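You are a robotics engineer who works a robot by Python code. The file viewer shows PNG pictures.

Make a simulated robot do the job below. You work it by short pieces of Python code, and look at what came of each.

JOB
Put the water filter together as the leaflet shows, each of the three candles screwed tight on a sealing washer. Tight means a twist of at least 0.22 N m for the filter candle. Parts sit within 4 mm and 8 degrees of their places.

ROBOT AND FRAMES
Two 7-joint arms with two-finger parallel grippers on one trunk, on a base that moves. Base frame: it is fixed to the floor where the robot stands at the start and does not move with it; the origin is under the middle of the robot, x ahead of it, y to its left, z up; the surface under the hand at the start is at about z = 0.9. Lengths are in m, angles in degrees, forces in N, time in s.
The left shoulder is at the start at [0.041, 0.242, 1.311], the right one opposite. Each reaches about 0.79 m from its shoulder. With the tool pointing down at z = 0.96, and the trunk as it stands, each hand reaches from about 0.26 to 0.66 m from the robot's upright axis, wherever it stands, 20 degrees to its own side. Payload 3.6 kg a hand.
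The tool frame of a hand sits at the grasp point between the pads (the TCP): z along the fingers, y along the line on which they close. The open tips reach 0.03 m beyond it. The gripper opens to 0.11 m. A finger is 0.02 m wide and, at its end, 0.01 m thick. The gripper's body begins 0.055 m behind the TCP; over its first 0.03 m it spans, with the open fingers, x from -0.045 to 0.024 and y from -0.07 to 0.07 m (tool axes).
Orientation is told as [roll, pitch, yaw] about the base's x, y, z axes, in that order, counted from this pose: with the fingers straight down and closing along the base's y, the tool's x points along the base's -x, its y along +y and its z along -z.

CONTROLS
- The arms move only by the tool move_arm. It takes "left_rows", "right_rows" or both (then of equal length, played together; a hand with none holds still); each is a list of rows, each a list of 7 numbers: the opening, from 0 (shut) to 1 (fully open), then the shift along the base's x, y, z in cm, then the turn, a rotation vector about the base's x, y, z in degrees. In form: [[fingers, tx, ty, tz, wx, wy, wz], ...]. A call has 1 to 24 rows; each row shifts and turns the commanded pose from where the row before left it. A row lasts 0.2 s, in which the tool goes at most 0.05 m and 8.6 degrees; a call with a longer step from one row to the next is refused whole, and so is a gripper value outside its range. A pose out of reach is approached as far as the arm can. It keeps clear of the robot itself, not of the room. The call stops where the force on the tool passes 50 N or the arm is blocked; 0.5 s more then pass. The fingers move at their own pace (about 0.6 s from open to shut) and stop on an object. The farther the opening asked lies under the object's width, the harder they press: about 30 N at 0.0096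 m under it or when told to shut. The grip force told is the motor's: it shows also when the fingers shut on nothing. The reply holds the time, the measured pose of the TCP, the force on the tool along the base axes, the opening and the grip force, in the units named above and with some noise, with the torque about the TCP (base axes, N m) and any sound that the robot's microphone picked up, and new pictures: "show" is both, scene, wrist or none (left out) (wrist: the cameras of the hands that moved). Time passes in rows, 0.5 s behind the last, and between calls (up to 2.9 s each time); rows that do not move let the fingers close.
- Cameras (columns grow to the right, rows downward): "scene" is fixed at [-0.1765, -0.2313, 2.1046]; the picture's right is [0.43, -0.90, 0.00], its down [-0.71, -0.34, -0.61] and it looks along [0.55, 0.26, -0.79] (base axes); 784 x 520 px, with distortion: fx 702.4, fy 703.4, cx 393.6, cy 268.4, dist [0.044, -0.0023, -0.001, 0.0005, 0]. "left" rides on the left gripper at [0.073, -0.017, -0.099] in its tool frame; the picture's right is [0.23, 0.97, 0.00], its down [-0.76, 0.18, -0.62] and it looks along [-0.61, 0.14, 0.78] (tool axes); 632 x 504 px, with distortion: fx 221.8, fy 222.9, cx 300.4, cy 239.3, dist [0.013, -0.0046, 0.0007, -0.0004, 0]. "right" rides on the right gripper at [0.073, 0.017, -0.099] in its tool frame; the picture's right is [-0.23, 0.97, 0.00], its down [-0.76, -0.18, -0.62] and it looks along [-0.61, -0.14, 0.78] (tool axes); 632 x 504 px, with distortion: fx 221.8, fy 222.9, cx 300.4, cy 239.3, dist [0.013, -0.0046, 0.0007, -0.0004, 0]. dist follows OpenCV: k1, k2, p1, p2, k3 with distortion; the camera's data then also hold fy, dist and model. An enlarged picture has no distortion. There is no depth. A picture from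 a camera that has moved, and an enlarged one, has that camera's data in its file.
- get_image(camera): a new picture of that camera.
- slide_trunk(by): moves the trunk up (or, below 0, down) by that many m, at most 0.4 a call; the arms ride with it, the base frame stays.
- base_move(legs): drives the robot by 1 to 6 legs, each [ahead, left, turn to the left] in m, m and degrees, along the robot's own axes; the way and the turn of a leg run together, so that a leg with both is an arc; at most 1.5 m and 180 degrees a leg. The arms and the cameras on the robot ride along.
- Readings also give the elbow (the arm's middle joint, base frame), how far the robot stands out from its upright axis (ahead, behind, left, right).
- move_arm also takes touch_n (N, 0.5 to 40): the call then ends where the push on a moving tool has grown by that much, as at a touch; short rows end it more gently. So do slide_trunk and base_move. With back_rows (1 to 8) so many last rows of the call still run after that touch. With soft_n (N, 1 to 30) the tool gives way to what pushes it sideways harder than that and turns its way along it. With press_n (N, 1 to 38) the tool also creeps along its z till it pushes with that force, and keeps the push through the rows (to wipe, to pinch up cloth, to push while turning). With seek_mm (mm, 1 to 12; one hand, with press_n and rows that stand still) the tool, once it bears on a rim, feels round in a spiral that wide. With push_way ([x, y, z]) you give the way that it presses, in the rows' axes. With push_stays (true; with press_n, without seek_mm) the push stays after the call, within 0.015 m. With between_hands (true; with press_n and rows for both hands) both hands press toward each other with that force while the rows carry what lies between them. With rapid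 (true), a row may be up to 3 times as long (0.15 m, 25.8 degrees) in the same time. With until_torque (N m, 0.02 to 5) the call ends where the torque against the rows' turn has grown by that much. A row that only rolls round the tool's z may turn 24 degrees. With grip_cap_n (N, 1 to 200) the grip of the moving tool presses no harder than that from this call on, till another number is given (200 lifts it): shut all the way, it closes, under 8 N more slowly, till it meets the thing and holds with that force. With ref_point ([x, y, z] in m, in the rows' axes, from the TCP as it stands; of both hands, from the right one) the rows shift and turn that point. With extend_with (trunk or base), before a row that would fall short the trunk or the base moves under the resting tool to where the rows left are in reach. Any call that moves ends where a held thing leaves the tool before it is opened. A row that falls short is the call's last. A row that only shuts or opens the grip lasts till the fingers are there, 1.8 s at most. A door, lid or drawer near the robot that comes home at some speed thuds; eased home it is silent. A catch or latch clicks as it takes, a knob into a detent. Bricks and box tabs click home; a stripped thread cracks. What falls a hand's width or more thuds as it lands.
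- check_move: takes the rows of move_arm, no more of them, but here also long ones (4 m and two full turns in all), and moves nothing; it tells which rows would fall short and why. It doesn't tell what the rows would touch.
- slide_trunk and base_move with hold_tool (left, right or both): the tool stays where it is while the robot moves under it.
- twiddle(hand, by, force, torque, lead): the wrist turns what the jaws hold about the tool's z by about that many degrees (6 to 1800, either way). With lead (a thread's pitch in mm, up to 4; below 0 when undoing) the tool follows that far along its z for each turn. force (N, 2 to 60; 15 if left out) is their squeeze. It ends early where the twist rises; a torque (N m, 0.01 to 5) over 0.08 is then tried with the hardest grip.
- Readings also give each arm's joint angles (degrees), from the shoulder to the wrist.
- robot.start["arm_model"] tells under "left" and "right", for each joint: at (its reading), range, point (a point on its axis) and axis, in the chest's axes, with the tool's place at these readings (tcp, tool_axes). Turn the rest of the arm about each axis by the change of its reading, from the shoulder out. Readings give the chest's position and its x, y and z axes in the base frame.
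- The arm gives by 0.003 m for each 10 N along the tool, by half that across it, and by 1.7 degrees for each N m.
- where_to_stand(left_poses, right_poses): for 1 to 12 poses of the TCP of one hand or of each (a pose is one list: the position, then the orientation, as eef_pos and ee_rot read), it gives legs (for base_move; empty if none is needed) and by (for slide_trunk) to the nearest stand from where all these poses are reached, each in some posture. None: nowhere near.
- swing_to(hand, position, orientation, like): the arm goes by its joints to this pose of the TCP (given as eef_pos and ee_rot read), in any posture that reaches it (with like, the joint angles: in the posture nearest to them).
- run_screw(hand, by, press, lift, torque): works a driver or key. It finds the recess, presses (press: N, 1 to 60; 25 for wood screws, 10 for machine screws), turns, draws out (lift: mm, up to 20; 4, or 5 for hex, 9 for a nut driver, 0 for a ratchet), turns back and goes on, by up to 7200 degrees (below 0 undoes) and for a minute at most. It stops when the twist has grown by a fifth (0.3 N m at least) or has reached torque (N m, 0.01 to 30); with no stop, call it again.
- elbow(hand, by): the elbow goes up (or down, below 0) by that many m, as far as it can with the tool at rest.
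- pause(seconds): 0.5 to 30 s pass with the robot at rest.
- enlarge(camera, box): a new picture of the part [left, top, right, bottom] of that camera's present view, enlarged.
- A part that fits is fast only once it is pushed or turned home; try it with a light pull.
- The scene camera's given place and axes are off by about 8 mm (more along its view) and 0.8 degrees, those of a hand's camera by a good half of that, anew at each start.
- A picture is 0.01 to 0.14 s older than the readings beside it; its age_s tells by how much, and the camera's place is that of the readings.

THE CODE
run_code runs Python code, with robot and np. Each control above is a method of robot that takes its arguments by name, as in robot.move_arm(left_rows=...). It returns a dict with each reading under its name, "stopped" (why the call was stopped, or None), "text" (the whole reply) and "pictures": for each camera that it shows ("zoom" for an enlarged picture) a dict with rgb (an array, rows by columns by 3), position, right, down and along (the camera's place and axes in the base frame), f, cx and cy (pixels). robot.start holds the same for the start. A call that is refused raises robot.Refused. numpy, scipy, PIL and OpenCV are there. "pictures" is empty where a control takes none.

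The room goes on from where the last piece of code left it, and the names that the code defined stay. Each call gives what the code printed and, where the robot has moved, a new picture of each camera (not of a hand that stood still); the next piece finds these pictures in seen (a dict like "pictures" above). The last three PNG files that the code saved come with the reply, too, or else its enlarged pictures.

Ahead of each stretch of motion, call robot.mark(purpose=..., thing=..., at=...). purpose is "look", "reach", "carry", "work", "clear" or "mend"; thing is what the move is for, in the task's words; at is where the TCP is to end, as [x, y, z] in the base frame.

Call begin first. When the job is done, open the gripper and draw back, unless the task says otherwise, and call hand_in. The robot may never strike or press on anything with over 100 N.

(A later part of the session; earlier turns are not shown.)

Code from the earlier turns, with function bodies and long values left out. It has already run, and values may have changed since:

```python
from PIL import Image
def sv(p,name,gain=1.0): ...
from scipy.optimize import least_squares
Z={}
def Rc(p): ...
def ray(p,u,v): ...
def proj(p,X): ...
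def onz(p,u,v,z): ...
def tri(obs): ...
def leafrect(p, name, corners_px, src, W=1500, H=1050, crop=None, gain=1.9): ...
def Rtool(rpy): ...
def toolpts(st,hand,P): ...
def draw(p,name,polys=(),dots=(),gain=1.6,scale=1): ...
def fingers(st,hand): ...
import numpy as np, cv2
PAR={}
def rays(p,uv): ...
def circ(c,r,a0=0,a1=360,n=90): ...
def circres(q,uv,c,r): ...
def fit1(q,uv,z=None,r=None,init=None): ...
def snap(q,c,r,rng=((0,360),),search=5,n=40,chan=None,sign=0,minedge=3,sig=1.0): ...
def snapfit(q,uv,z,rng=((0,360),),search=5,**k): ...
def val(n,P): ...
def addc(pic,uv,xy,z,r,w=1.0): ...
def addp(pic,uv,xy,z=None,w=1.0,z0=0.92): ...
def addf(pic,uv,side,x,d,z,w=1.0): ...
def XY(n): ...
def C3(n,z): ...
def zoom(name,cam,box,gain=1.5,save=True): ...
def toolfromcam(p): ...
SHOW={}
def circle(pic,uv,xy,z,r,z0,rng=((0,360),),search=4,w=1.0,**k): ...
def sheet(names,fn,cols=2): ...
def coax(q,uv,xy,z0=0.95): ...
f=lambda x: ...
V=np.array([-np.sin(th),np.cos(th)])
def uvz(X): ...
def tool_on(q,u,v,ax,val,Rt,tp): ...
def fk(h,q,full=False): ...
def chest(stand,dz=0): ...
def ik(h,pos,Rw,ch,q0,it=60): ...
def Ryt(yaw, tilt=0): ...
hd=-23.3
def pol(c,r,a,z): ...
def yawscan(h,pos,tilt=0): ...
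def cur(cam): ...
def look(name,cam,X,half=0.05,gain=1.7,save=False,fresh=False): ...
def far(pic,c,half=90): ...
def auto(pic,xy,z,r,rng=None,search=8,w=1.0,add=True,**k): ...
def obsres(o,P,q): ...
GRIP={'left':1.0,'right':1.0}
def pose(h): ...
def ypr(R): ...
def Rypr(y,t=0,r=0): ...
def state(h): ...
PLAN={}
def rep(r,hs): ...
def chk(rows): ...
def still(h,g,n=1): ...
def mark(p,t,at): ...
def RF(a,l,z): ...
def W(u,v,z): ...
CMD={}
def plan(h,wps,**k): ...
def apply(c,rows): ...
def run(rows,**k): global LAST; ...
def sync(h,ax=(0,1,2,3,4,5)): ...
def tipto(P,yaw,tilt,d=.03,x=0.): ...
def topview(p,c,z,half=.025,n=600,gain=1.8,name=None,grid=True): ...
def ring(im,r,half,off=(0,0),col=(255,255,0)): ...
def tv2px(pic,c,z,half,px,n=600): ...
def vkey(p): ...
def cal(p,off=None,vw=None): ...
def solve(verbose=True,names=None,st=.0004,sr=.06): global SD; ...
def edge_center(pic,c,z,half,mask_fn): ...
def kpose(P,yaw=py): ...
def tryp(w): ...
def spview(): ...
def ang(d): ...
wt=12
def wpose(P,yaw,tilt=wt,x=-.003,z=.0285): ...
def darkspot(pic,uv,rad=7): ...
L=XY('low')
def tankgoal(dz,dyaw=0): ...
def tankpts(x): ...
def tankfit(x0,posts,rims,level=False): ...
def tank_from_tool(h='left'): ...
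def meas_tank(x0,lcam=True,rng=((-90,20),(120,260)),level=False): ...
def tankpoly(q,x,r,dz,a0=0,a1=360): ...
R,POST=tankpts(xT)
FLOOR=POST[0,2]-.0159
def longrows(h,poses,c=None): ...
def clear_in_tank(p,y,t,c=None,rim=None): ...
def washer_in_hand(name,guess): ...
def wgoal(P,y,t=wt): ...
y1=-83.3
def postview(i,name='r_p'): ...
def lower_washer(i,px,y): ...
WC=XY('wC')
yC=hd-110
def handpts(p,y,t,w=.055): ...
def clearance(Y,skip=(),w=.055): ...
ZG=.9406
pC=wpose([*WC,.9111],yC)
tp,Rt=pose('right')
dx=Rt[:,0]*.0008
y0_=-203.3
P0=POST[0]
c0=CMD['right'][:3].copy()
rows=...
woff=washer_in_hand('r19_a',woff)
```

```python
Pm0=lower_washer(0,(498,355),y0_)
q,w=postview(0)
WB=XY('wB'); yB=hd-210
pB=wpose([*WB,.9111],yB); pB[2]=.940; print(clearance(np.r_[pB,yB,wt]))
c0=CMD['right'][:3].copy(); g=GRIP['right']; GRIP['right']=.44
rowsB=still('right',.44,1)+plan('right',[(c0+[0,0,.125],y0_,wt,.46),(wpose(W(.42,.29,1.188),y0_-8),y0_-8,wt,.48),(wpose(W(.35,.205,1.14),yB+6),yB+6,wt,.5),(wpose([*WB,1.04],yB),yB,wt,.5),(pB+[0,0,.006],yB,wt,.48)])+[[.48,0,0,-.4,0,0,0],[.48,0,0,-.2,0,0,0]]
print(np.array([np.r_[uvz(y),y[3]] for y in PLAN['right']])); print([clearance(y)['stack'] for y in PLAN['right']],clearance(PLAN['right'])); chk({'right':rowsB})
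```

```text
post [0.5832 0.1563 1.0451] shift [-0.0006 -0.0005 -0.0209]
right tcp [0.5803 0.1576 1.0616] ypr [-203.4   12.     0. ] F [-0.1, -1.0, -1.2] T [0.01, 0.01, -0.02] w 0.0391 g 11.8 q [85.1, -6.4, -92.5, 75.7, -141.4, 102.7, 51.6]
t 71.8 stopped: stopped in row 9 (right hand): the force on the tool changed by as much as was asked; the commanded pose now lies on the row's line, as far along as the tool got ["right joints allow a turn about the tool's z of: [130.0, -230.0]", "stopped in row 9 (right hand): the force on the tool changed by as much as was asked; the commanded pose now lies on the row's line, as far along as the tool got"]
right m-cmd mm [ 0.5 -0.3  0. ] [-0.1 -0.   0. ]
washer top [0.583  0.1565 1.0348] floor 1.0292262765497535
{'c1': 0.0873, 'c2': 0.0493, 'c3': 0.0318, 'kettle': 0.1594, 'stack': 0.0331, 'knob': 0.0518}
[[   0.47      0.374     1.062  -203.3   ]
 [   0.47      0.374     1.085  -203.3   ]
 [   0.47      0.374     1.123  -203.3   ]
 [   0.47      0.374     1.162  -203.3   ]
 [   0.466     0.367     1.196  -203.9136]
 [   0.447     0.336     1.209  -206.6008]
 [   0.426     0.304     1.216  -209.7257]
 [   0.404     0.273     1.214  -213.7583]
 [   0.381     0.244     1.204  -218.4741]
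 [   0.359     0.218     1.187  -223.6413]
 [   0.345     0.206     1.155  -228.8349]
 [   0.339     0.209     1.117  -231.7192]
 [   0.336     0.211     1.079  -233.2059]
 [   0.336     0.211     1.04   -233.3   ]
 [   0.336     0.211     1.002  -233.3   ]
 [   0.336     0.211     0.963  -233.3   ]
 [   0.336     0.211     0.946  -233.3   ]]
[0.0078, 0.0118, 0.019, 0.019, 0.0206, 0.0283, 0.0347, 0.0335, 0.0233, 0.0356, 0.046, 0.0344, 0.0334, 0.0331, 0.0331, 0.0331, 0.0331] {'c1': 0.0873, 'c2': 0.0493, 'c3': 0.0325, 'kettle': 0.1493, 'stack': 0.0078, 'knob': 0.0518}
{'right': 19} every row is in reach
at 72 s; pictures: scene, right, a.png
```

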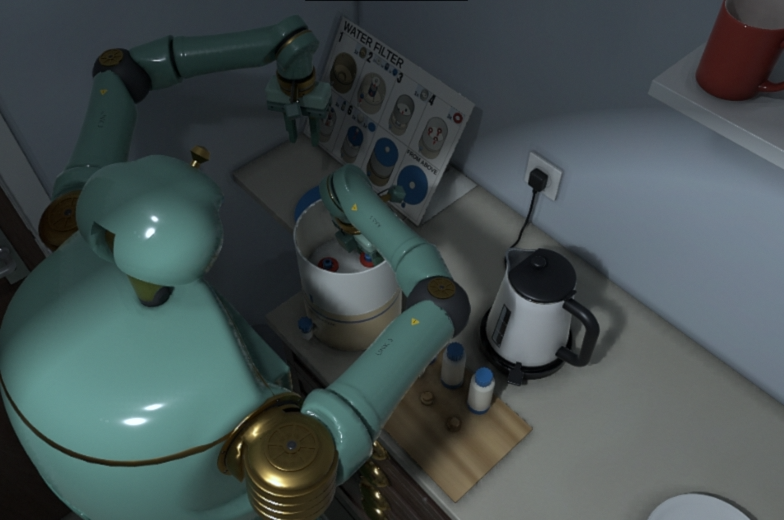

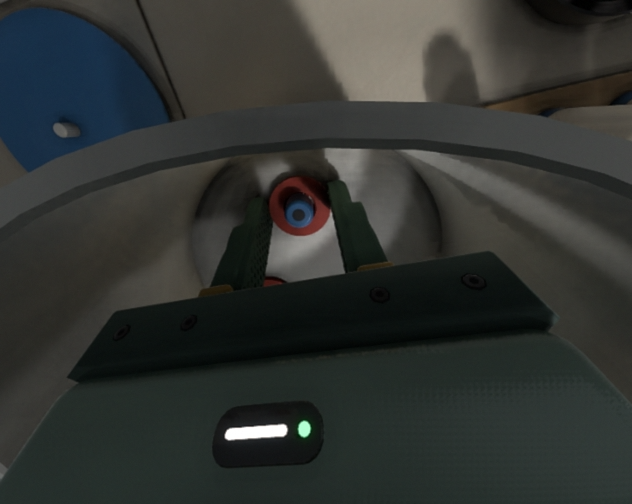

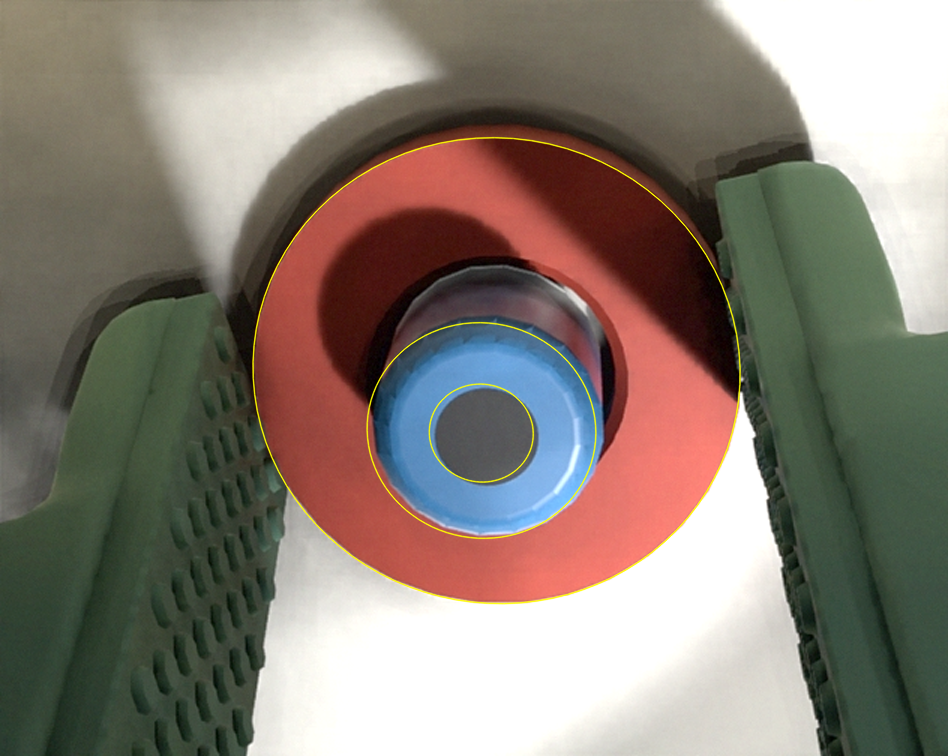

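```python
mark('reach','sealing washer',pB)
r=run({'right':rowsB})
tp,Rt=pose('right'); o=washer_in_hand('r20_a',Rt.T@(np.r_[WB,.9137]-tp)); look('s20','scene',[POST.mean(0)],.07); sheet(['r20_a','s20'],'a.png')
```

```text
right tcp [0.3939 0.0611 0.9405] ypr [-233.4   12.4    0.3] F [0.9, 0.2, -0.1] T [0.03, -0.02, 0.05] w 0.0533 g 0.0 q [78.7, 16.6, -113.9, 116.5, -154.4, 98.1, 109.1]
t 76.3 stopped: None ["right joints allow a turn about the tool's z of: [70.0, -320.0]"]
right m-cmd mm [ 1.4 -0.   0.5] [-0.1  0.4  0.3]
washer top [0.3953 0.0586 0.914 ] in tool [-0.0029  0.0002  0.0264] res 0.22
at 76 s; pictures: scene, right, a.png
```

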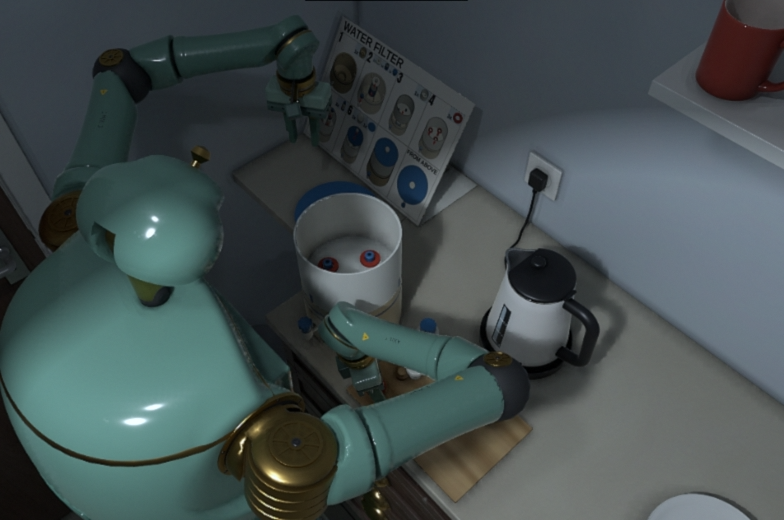

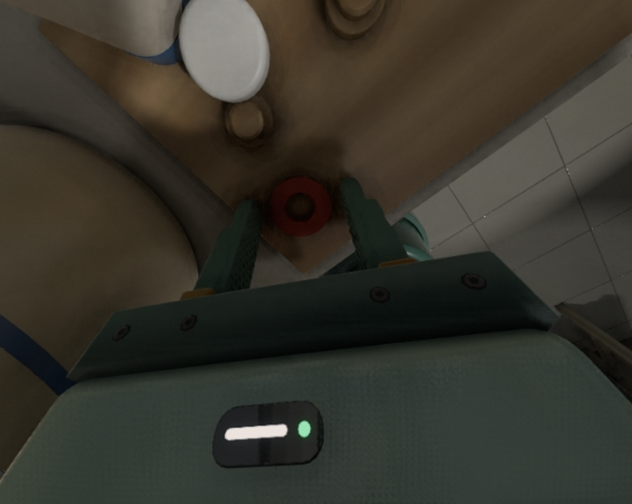

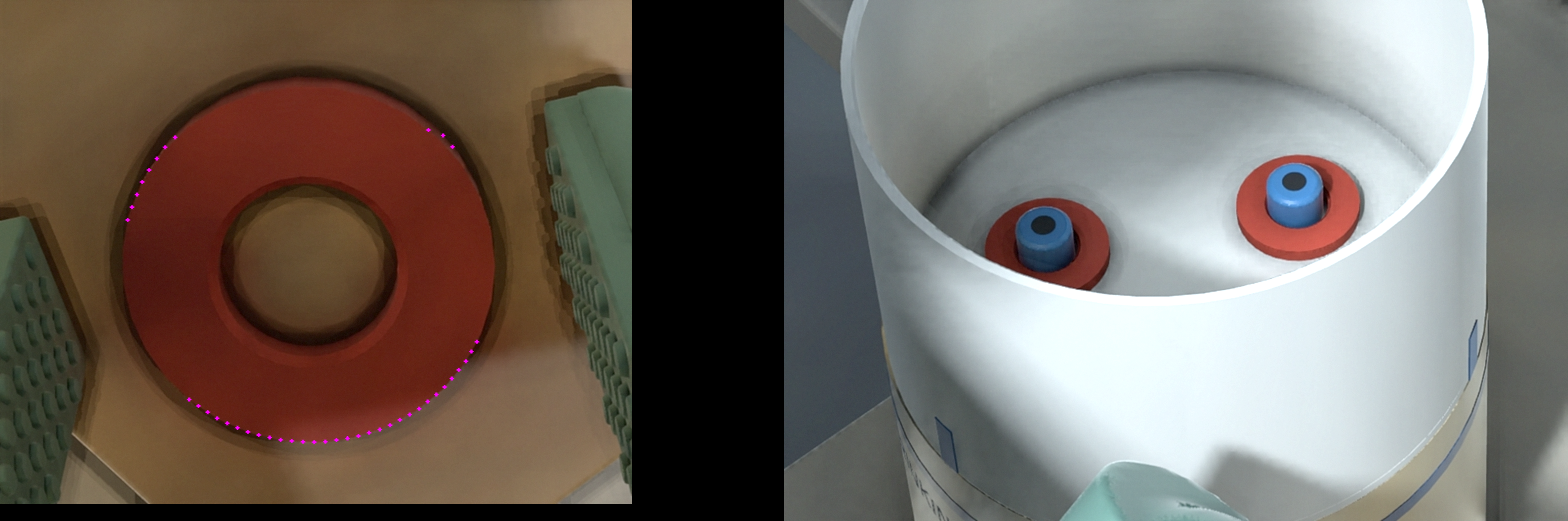

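```python
r=run({'right':still('right',.32,1)})
woff=washer_in_hand('r21_a',o)
y2=-321; P2=POST[2]
c0=CMD['right'][:3].copy()
rows=plan('right',[(c0+[0,0,.10],yB,wt,None),(wgoal(W(.338,.205,1.11),yB-22),yB-22,wt,None),(wgoal(W(.36,.255,1.187),yB-58),yB-58,wt,None),(wgoal([*P2[:2],1.165],y2+3),y2+3,wt,None),(wgoal([*P2[:2],1.12],y2),y2,wt,None),(wgoal([*P2[:2],P2[2]+.02],y2),y2,wt,None)])
print(np.array([np.r_[uvz(y[:3]+Ryt(*y[3:5])@woff),y[3],clearance(y,w=.04)['stack']] for y in PLAN['right']]))
chk({'right':rows+[[.32,0,0,-3.1,0,0,0]]})
```

```text
right tcp [0.3926 0.0605 0.9398] ypr [-233.4   12.3    0.2] F [0.2, -0.4, 0.0] T [0.03, 0.02, -0.02] w 0.039 g 11.0 q [78.8, 16.6, -113.8, 116.4, -154.2, 98.1, 109.0]
t 76.8 stopped: None ["right joints allow a turn about the tool's z of: [70.0, -320.0]"]
right m-cmd mm [ 0.2 -0.7 -0.2] [-0.1  0.3  0.2]
washer top [0.3941 0.0581 0.9137] in tool [-0.0028  0.0002  0.026 ] res 0.17
[[   0.338     0.21      0.914  -233.3       0.0331]
 [   0.338     0.21      0.937  -233.3       0.0331]
 [   0.338     0.21      0.975  -233.3       0.0331]
 [   0.338     0.21      1.013  -233.3       0.0331]
 [   0.338     0.209     1.051  -237.6617    0.0333]
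 [   0.338     0.207     1.079  -245.0863    0.031 ]
 [   0.338     0.205     1.102  -252.5107    0.0247]
 [   0.338     0.206     1.124  -259.9346    0.0454]
 [   0.341     0.213     1.146  -267.3588    0.0478]
 [   0.346     0.224     1.165  -274.7829    0.0399]
 [   0.352     0.237     1.18   -282.207     0.0353]
 [   0.358     0.252     1.187  -289.6312    0.0319]
 [   0.368     0.27      1.186  -297.0553    0.0313]
 [   0.381     0.294     1.183  -304.4795    0.0279]
 [   0.395     0.32      1.176  -311.9037    0.0219]
 [   0.403     0.334     1.158  -319.0152    0.0201]
 [   0.403     0.334     1.12   -320.9997    0.0208]
 [   0.403     0.334     1.082  -321.        0.0181]
 [   0.403     0.334     1.065  -321.        0.0098]]
{'right': 19} every row is in reach
at 77 s; pictures: scene, right, 348_zoom.png
```

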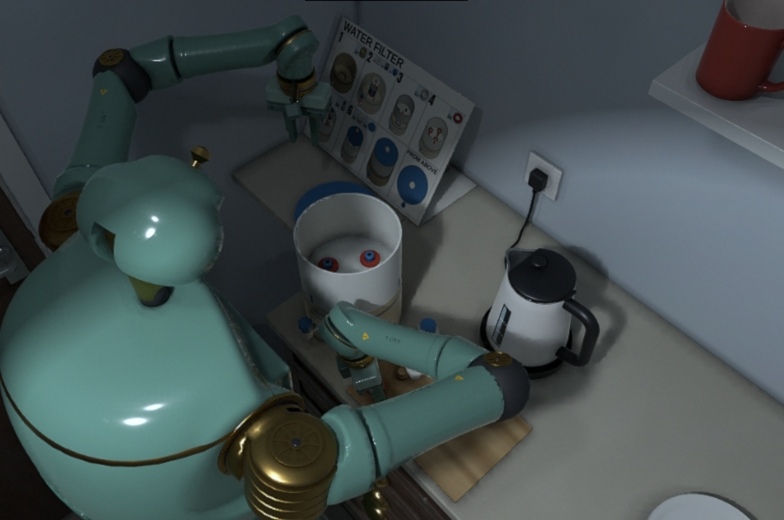

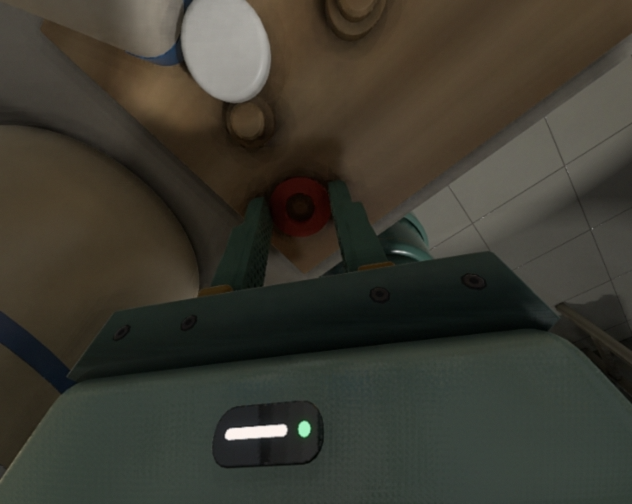

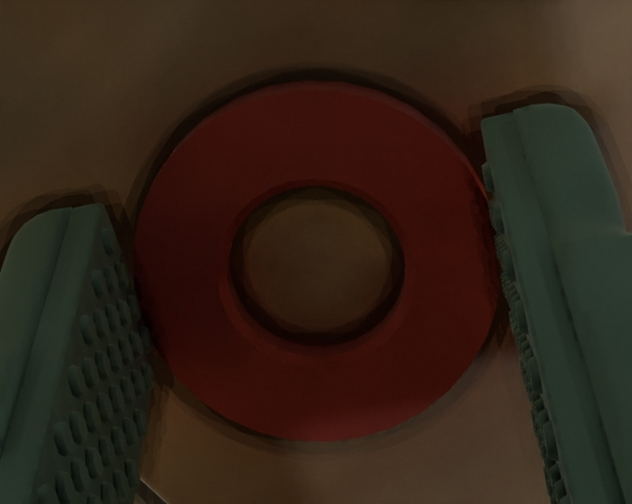

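```python
mark('carry','sealing washer',wgoal([*P2[:2],FLOOR+.005],y2))
r=run({'right':rows})
woff=washer_in_hand('r19_a',woff)
q,w=postview(2)
```

```text
right tcp [0.5047 0.1499 1.0897] ypr [-321.3   12.1   -0. ] F [-0.3, 0.8, 0.0] T [0.01, -0.01, -0.02] w 0.0393 g 11.3 q [86.9, -5.3, -89.4, 79.6, -136.5, 126.2, 158.8]
t 80.9 stopped: None ["right joints allow a turn about the tool's z of: [30.0, -340.0]"]
right m-cmd mm [ 0.2  0.7 -1.5] [-0.3  0.1 -0. ]
washer top [0.5025 0.1484 1.0634] in tool [-0.0029  0.0001  0.0263] res 0.19
at 81 s; pictures: scene, right, a.png
```

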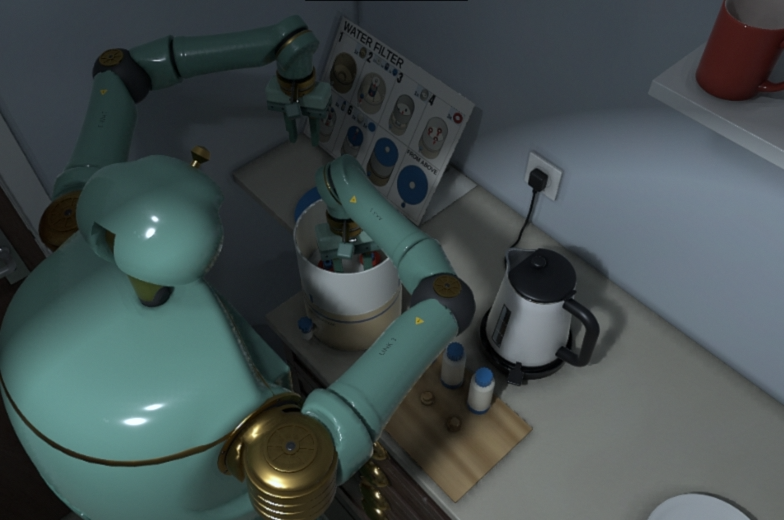

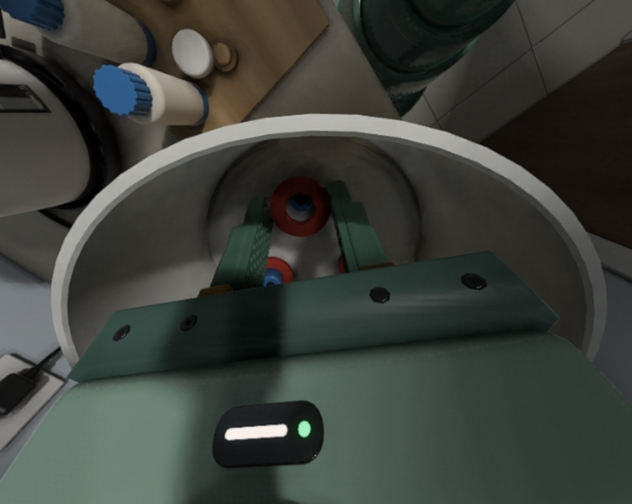

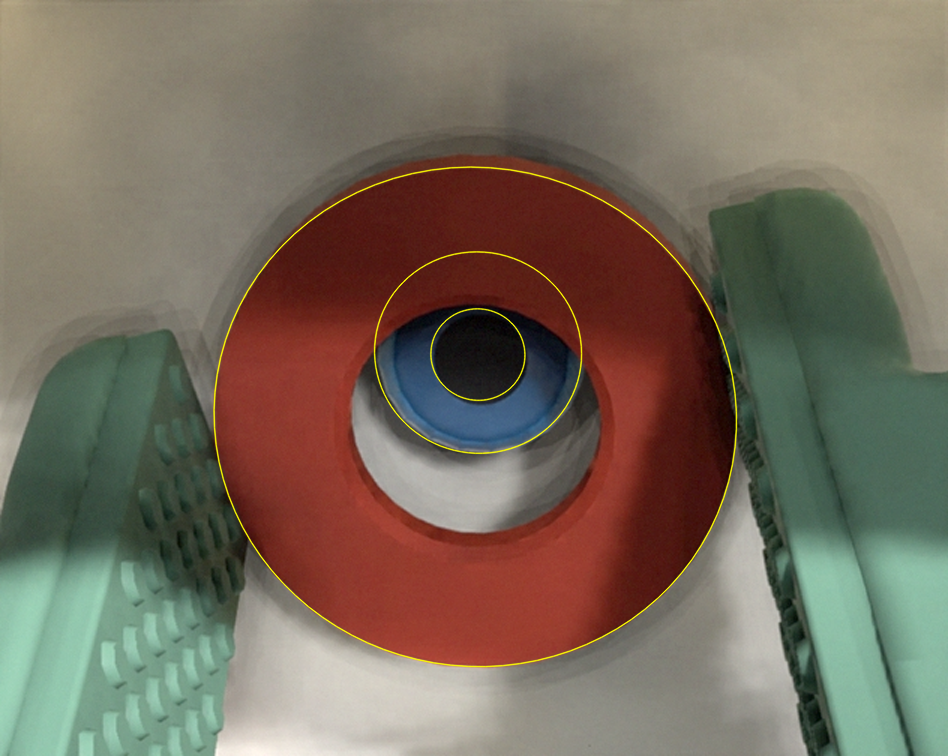

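```python
look('r22_c','right',[C3('candle3_top',1.017),C3('candle2_top',1.017)],.03)
Pm2=lower_washer(2,(480,359),y2)
q,w=postview(2)
look('s22_c','scene',[C3('candle3_top',1.0),C3('candle1_top',.93)],.04)
sheet(['r22_c','s22_c'],'b.png')
```

```text
post [0.5025 0.1481 1.0451] shift [-0.0001 -0.0003 -0.0182]
right tcp [0.5033 0.1495 1.0588] ypr [-321.2   12.1   -0.1] F [0.6, 0.0, 0.7] T [0.01, -0.07, 0.02] w 0.039 g 11.3 q [83.5, -5.4, -90.9, 78.6, -137.9, 123.3, 159.7]
t 83.2 stopped: stopped in row 9 (right hand): the force on the tool changed by as much as was asked; the commanded pose now lies on the row's line, as far along as the tool got ["right joints allow a turn about the tool's z of: [20.0, -340.0]", "stopped in row 9 (right hand): the force on the tool changed by as much as was asked; the commanded pose now lies on the row's line, as far along as the tool got"]
right m-cmd mm [-1.1  0.6  0. ] [-0.2  0.1 -0.1]
washer top [0.5012 0.1479 1.0324] floor 1.0292262765497535
at 83 s; pictures: scene, right, a.png, b.png
```

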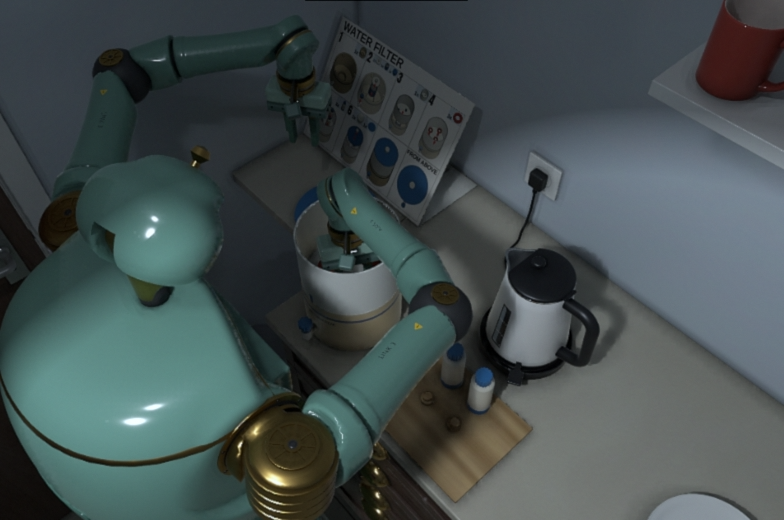

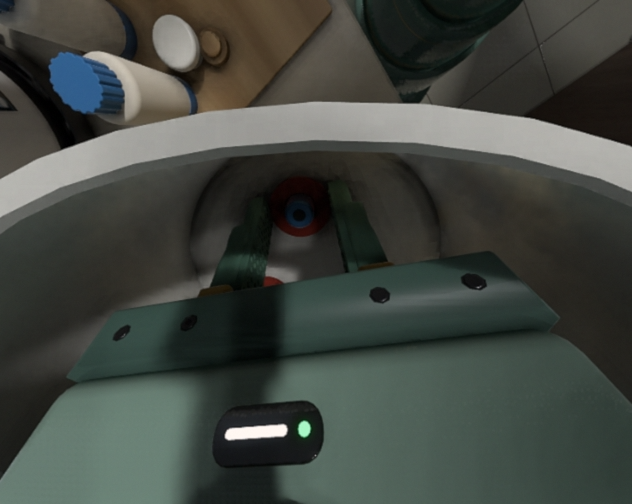

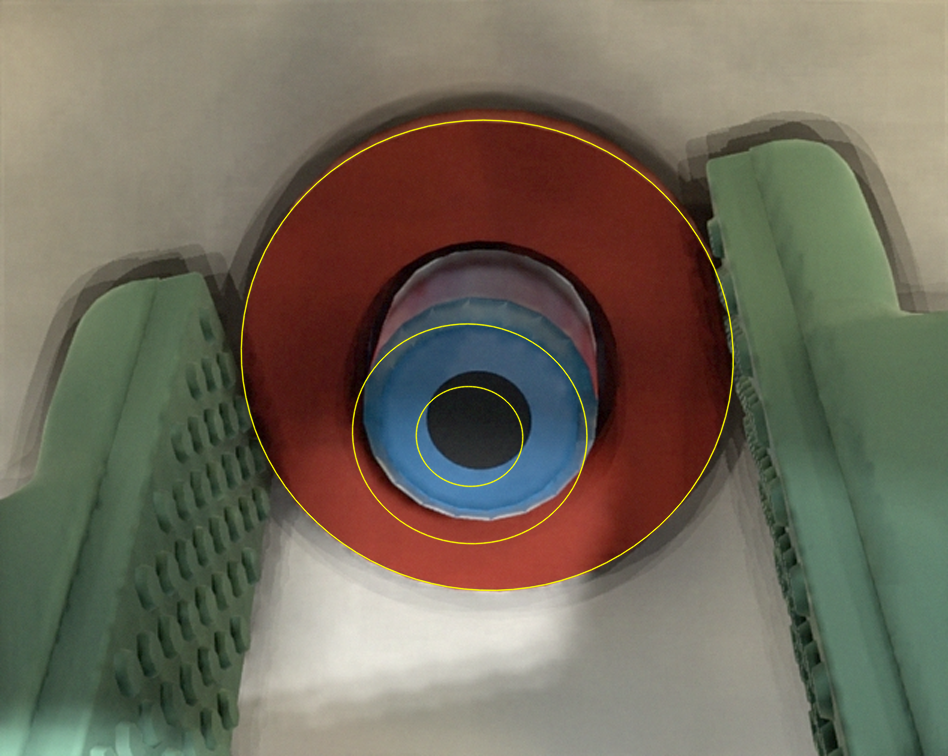

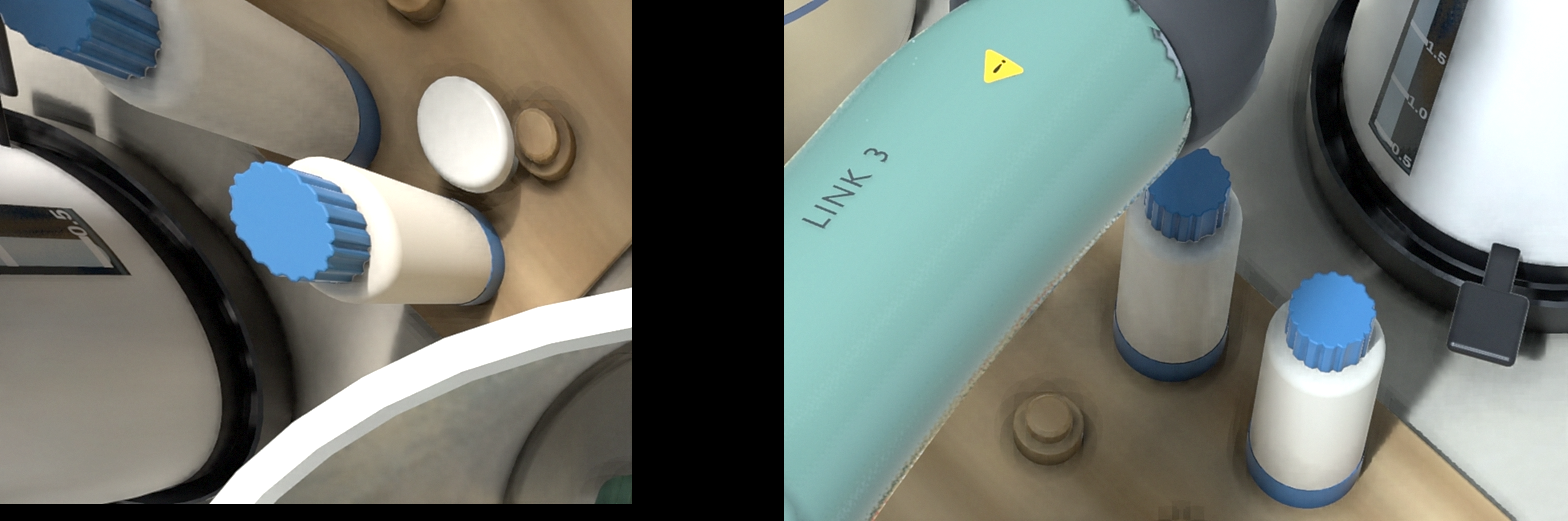

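```python
addp('r22_c',(281,221),'candle3_top'); addp('s22_c',(1332-784,306),'candle1_top',w=1.5)
solve(names=['cand','lidk','stud'],st=.0007)
C3_=C3('candle3_top','candle3_top.z'); ZC=np.mean([PAR['candle%d_top.z'%i] for i in(2,3)]); print(ZC)
yK=-200
c0=CMD['right'][:3].copy(); GRIP['right']=.44
rows=still('right',.44,1)+plan('right',[(c0+[0,0,.055],y2,wt,.45),(c0+[0,0,.125],y2+22,wt-2,.46),(W(.43,.25,1.21),y2+62,5,.47),(np.r_[C3_[:2]-.005*V,1.15],yK-25,1,.48),(np.r_[C3_[:2],ZC+.05],yK,0,.48)],w=8.4)
print(np.array([np.r_[uvz(y),y[3:5],clearance(y)['stack']] for y in PLAN['right']])); print(clearance(PLAN['right'])); chk({'right':rows})
print(clearance(np.r_[C3_[:2],ZC+.014,yK,0],skip=('c3',)))
```

```text
scene t mm [ 7.7  1.  11.5] +- [2.1 2.  1.7] deg [-0.04  0.55  1.08]
left t mm [ 0.8 -0.7 -7.8] +- [0.3 0.7 1. ] deg [-0.05 -0.12  0.07]
right t mm [0.3 1.4 3.2] +- [0.3 0.7 0.9] deg [-0.15  0.34  0.24]
cost 84.1 bad [('l_tank', 'ccorner', 1.8), ('s1_a', 'candle3_top', 1.5), ('l1_kn', 'tapknob', 2.2), ('s_b1', 'lidknob', 1.5)] view shifts mm [0.8, 1.0, 0.6, 0.3, 0.2, 0.9, 0.9, 0.6, 0.3, 0.4, 1.2, 0.0, 1.0]
candle1_top.x 0.4418(0.7); candle1_top.y -0.1293(0.5); candle1_top.z 1.0181(1.2); candle2_top.x 0.4688(0.7); candle2_top.y -0.0651(0.7); candle2_top.z 1.0168(1.4); candle3_top.x 0.4969(0.6); candle3_top.y -0.0010(0.4); candle3_top.z 1.0178(1.1); lidknob.x 0.4517(0.6); lidknob.y 0.0023(0.5); lidknob.z 0.9339(1.3); stud.x 0.7597(1.1); stud.y 0.3245(0.6); stud.z 0.9364(1.6)
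1.0172934496401633
[[   0.404     0.336     1.059  -321.       12.        0.005 ]
 [   0.404     0.336     1.081  -321.       12.        0.0097]
 [   0.404     0.336     1.119  -320.828    11.9854    0.0168]
 [   0.404     0.336     1.152  -314.0963   11.4037    0.0145]
 [   0.404     0.336     1.172  -306.1873   10.6939    0.0121]
 [   0.404     0.336     1.185  -298.2843    9.9252    0.0101]
 [   0.406     0.329     1.193  -290.3944    9.0317    0.0163]
 [   0.411     0.312     1.2    -282.5155    8.0455    0.0197]
 [   0.417     0.29      1.205  -274.6426    7.0123    0.0252]
 [   0.423     0.268     1.209  -266.7698    5.9776    0.0287]
 [   0.43      0.25      1.21   -258.8915    4.9868    0.0301]
 [   0.437     0.233     1.205  -251.0179    3.9592    0.0252]
 [   0.446     0.215     1.192  -243.1506    2.8847    0.0321]
 [   0.452     0.199     1.175  -235.2712    1.9031    0.0396]
 [   0.456     0.191     1.156  -227.3665    1.1562    0.0455]
 [   0.457     0.191     1.135  -219.4402    0.6848    0.041 ]
 [   0.457     0.192     1.11   -211.5092    0.299     0.0237]
 [   0.457     0.194     1.081  -203.5728    0.0496    0.0274]
 [   0.457     0.196     1.067  -200.        0.        0.0269]]
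{'c1': 0.0715, 'c2': 0.0203, 'c3': 0.0203, 'kettle': 0.0323, 'stack': 0.005, 'knob': 0.1023}
{'right': 19} every row is in reach
{'c1': 0.0693, 'c2': 0.0103, 'kettle': 0.0208, 'stack': 0.0269, 'knob': 0.0663}
at 83 s; pictures: scene
```

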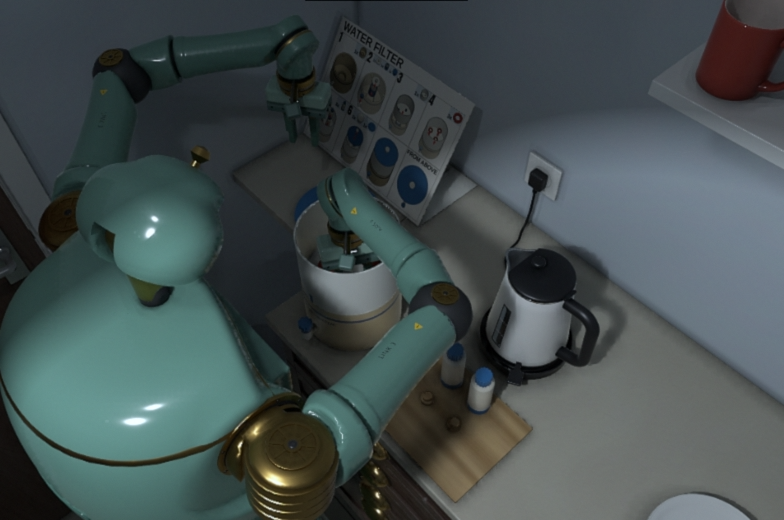

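```python
mark('reach','filter candle',[*C3_[:2],ZC+.0145])
r=run({'right':rows})
BLUE=(-1,0,1)
def candle_top(name,c0,free=False):
    look(name,'right',[c0],.028); q=cal(Z[name]); tp,Rt=pose('right'); a=ypr(Rt)[0]
    c=np.array(c0,float)
    for se in(22,7):
        e=snap(q,c,.0156,((a-75,a+75),),se,64,chan=BLUE,sign=-1)
        s=least_squares(lambda x: np.r_[circres(q,e,[x[0],x[1],c0[2]],.0156)],c[:2],loss='soft_l1',f_scale=3,x_scale=.001); c=np.r_[s.x,c0[2]]
    SHOW[name]=[e]; print('candle top',c,'in tool',Rt.T@(c-tp))
    return c
c=candle_top('r23_a',np.r_[C3_[:2],ZC])
Image.fromarray(np.hstack([draw(Z['r23_a'],None,dots=SHOW['r23_a']),ring(topview(Z['r23_a'],c,ZC,n=504),.016,.025)])).save('a.png')
```

```text
right tcp [ 0.4976 -0.0024  1.0697] ypr [-200.1    0.1    0. ] F [-0.3, 0.3, 0.1] T [0.01, 0.01, 0.01] w 0.0525 g 0.0 q [93.5, 24.3, -100.0, 99.9, -120.8, 96.1, 43.7]
t 88.0 stopped: None ["right joints allow a turn about the tool's z of: [150.0, -220.0]"]
right m-cmd mm [ 0.7 -1.4  2.4] [-0.1  0.1  0. ]
candle top [ 0.4991 -0.0029  1.0173] in tool [0.0015 0.     0.0524]
at 88 s; pictures: scene, right, a.png
```

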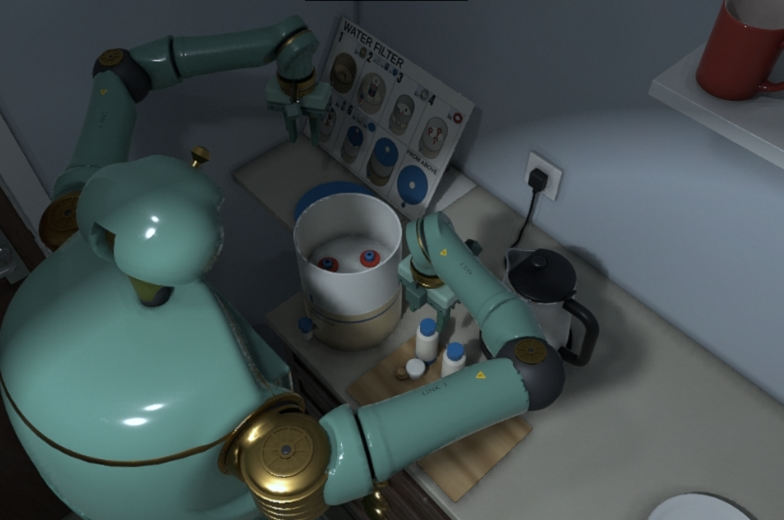

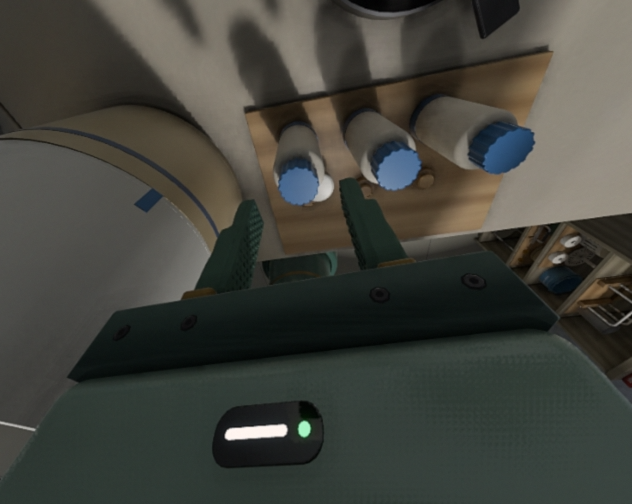

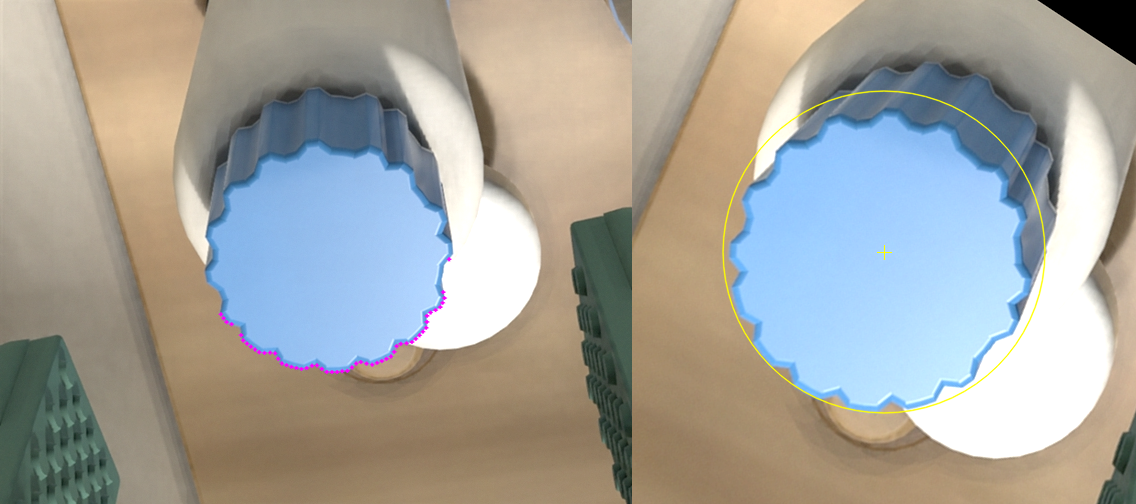

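```python
tp,Rt=pose('right'); CMD['right'][2]+=.002
d=Rt[:,0]*.0008
rows=plan('right',[(np.r_[CMD['right'][:2]+d[:2],ZC+.0148],yK,0,.42)],v=.02)+still('right',.42,1)+still('right',.19,1)
r=run({'right':rows})
def candle_top(name,c0):
    look(name,'right',[c0],.028); q=cal(Z[name]); tp,Rt=pose('right'); a=ypr(Rt)[0]
    c=np.array(c0,float)
    for se in(22,8):
        e=snap(q,c,.0146,((a-55,a+55),),se,64,chan=BLUE,sign=-1)
        s=least_squares(lambda x: np.r_[circres(q,e,[x[0],x[1],c0[2]],.0146)],c[:2],loss='soft_l1',f_scale=3,x_scale=.001); c=np.r_[s.x,c0[2]]
    SHOW[name]=[e]; off=Rt.T@(c-tp); print('candle top',c,'in tool',off)
    Image.fromarray(np.hstack([draw(Z[name],None,dots=SHOW[name],gain=2),ring(topview(Z[name],c,c[2],n=504,gain=2),.015,.025)])).save('a.png')
    return off
tp,Rt=pose('right'); coff=candle_top('r24_a',tp+Rt@[0,0,.0148])
```

```text
right tcp [ 0.497  -0.002   1.0323] ypr [-200.2    0.1   -0.1] F [-0.2, 0.8, 0.1] T [-0.03, 0.01, -0.01] w 0.0292 g 23.3 q [89.3, 23.6, -101.5, 98.1, -123.3, 92.4, 45.0]
t 89.7 stopped: None ["right joints allow a turn about the tool's z of: [150.0, -220.0]"]
right m-cmd mm [-0.6 -0.8  0.3] [-0.2  0.1 -0.1]
candle top [ 0.4963 -0.0016  1.0175] in tool [-0.0008 -0.0001  0.0148]
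at 90 s; pictures: scene, right, a.png
```

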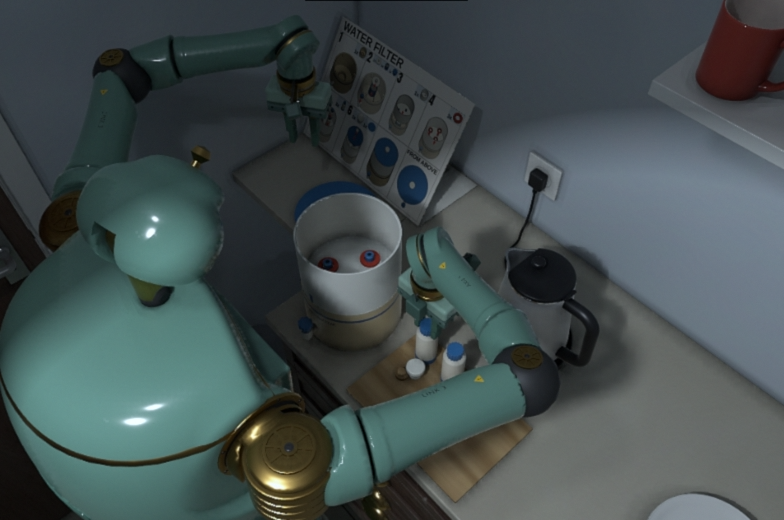

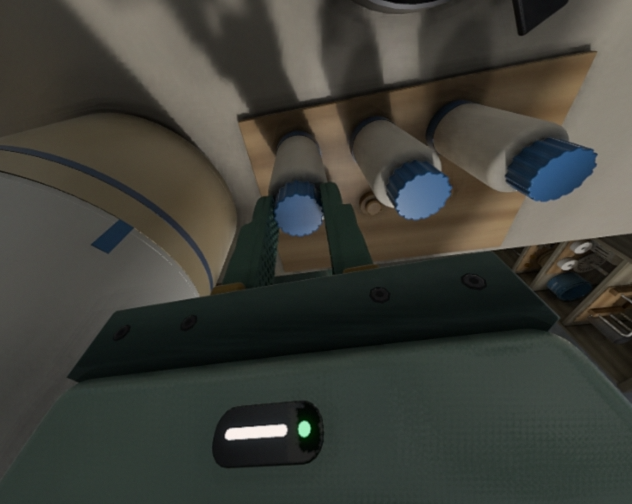

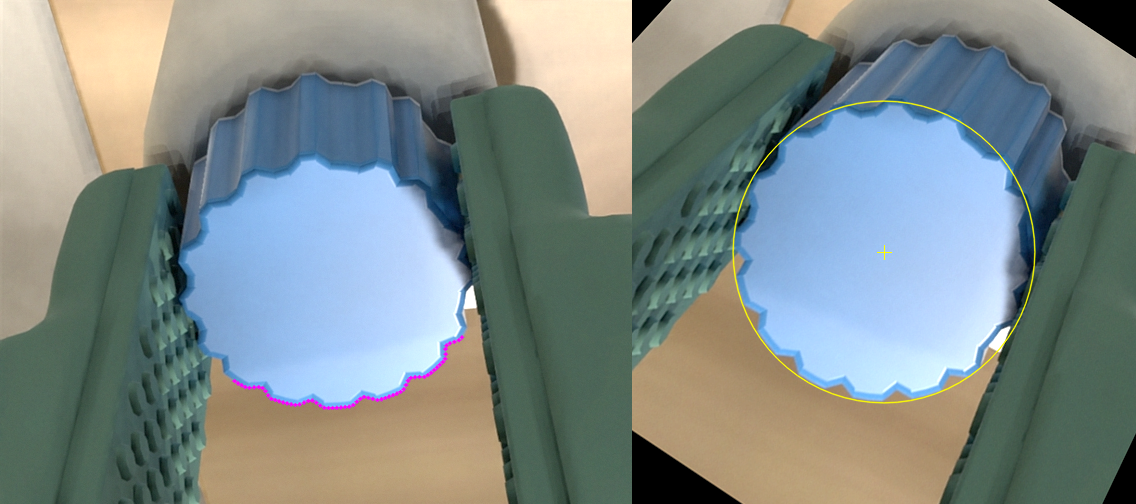

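```python
look('r24_b','right',[np.r_[C3_[:2],.915]],.03)
CH=.110
q=cal(Z['r24_b']); tp,Rt=pose('right'); a=ypr(Rt)[0]
POSTm=POST.copy(); POSTm[0,:2]=(POST[0,:2]+Pm0[:2])/2; POSTm[1,:2]=POST[1,:2]+[0,-.0004]; POSTm[2,:2]=POST[2,:2]+[-.0003,.0002]
def cgoal(P,y): return np.array(P)-Ryt(y,0)@(coff+[0,0,CH])     # P: candle's bottom
def carry_rows(i,y_from,y_to,start):
    P=POSTm[i]; c0=CMD['right'][:3].copy(); s=np.array(start[:2]); d=P[:2]-s; n=np.linalg.norm(d)
    f=lambda t:y_from+(y_to-y_from)*t
    ent=max(0,(np.linalg.norm(s-L)-.097-.022-.03))/n
    return plan('right',[(c0+[0,0,.03],f(0.02),0,None),(cgoal([*s,1.04],f(.2)),f(.2),0,None),(cgoal([*(s+d*ent*.9),1.158],f(.48)),f(.48),0,None),(cgoal([*(s+d*(ent+1)/2),1.176],f(.63)),f(.63),0,None),(cgoal([*(s+d*.97),1.16],f(.78)),f(.78),0,None),(cgoal([*P[:2],1.12],f(.88)),f(.88),0,None),(cgoal([*P[:2],P[2]+.014],y_to),y_to,0,None)],w=8.4)
def showc():
    B_=np.array([y[:3]+Ryt(y[3],y[4])@(coff+[0,0,CH]) for y in PLAN['right']]); rad=np.linalg.norm(B_[:,:2]-L,axis=1)
    print(np.c_[[uvz(b) for b in B_],PLAN['right'][:,3],np.maximum(np.abs(rad-.0945)-.0247,B_[:,2]-1.1485)]); print(clearance(PLAN['right'][3:],w=.03))
yI=-30
rows=carry_rows(0,yK,yI,C3_); showc(); chk({'right':rows})
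draw(q,'a.png',[proj(q,circ(np.r_[(tp+Rt@coff)[:2],z],.022,a+90,a+270)) for z in(.9075,.9175)],gain=2);
```

```text
[[   0.457     0.196     0.907  -200.        0.0628]
 [   0.457     0.196     0.931  -197.5318    0.0629]
 [   0.457     0.196     0.968  -190.098     0.0629]
 [   0.457     0.196     0.996  -181.8665    0.063 ]
 [   0.457     0.196     1.019  -173.6352    0.063 ]
 [   0.457     0.196     1.042  -165.404     0.0629]
 [   0.457     0.197     1.066  -157.1727    0.0617]
 [   0.457     0.2       1.091  -148.9415    0.0587]
 [   0.458     0.205     1.114  -140.7102    0.054 ]
 [   0.458     0.211     1.134  -132.479     0.0478]
 [   0.459     0.219     1.15   -124.2477    0.0403]
 [   0.46      0.229     1.16   -116.0165    0.031 ]
 [   0.462     0.251     1.169  -107.7852    0.02  ]
 [   0.465     0.28      1.174   -99.554     0.0258]
 [   0.467     0.306     1.176   -91.3228    0.0274]
 [   0.47      0.333     1.173   -83.0915    0.0246]
 [   0.472     0.358     1.167   -74.8603    0.0214]
 [   0.473     0.37      1.159   -66.629     0.0233]
 [   0.473     0.373     1.142   -58.3978    0.0233]
 [   0.474     0.375     1.119   -50.1665    0.0232]
 [   0.474     0.375     1.096   -41.9353    0.0231]
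 [   0.474     0.375     1.071   -33.7041    0.0232]
 [   0.474     0.375     1.059   -30.        0.0232]]
{'c1': 0.0895, 'c2': 0.0733, 'c3': 0.0733, 'kettle': 0.0627, 'stack': 0.0253, 'knob': 0.1553}
{'right': 22} every row is in reach
at 90 s; pictures: scene, a.png
```

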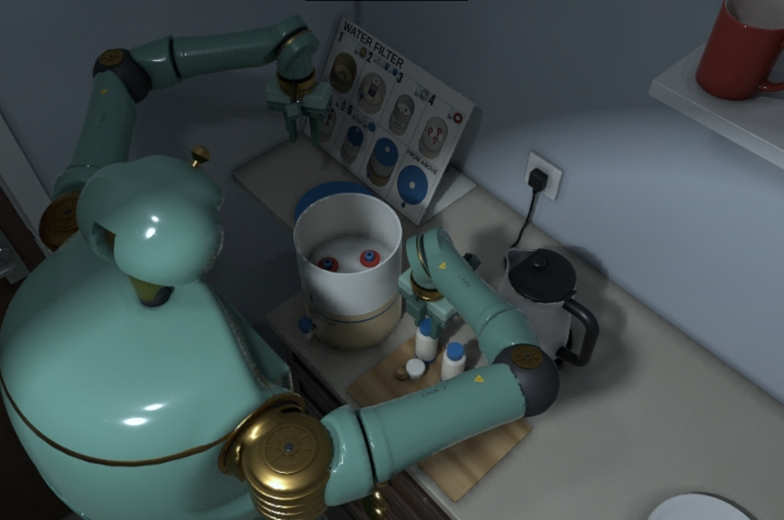

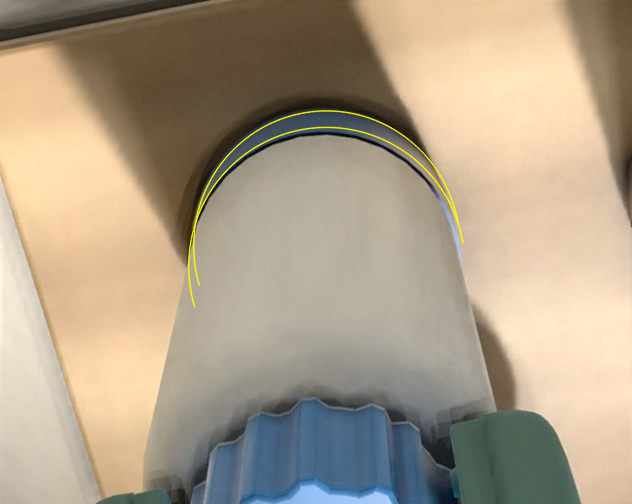

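```python
mark('carry','filter candle',cgoal([*POSTm[0,:2],FLOOR+.005],yI))
r=run({'right':rows})
def candleview(i):
    tp,Rt=pose('right'); a=ypr(Rt)[0]; b=tp+Rt@(coff+[0,0,CH]); print('bottom',b,'post',POSTm[i])
    look('r_c','right',[b,np.r_[POSTm[i,:2],FLOOR]],.03); look('s_c','scene',[b,np.r_[POSTm[i,:2],FLOOR]],.03); ims=[]
    for n in('r_c','s_c'):
        q=cal(Z[n]); ims.append(draw(q,None,[proj(q,circ(b,.022)),proj(q,circ(np.r_[POSTm[i,:2],FLOOR+.005],.02)),proj(q,circ(POSTm[i],.0088))],gain=2.0)[:504])
    Image.fromarray(np.hstack(ims)).save('a.png'); return b
b=candleview(0)
```

```text
right tcp [0.5831 0.1584 1.1828] ypr [-30.3   0.3  -0.1] F [-0.5, 0.0, -1.2] T [0.05, -0.03, 0.01] w 0.0292 g 24.5 q [110.6, -10.3, -103.7, 63.5, -97.8, 100.3, -133.5]
t 94.6 stopped: None ["right joints allow a turn about the tool's z of: [330.0, -30.0]"]
right m-cmd mm [ 0.6  1.1 -1.1] [-0.3  0.3 -0.1]
bottom [0.583 0.158 1.058] post [0.5831 0.1567 1.0451]
at 95 s; pictures: scene, right, a.png
```

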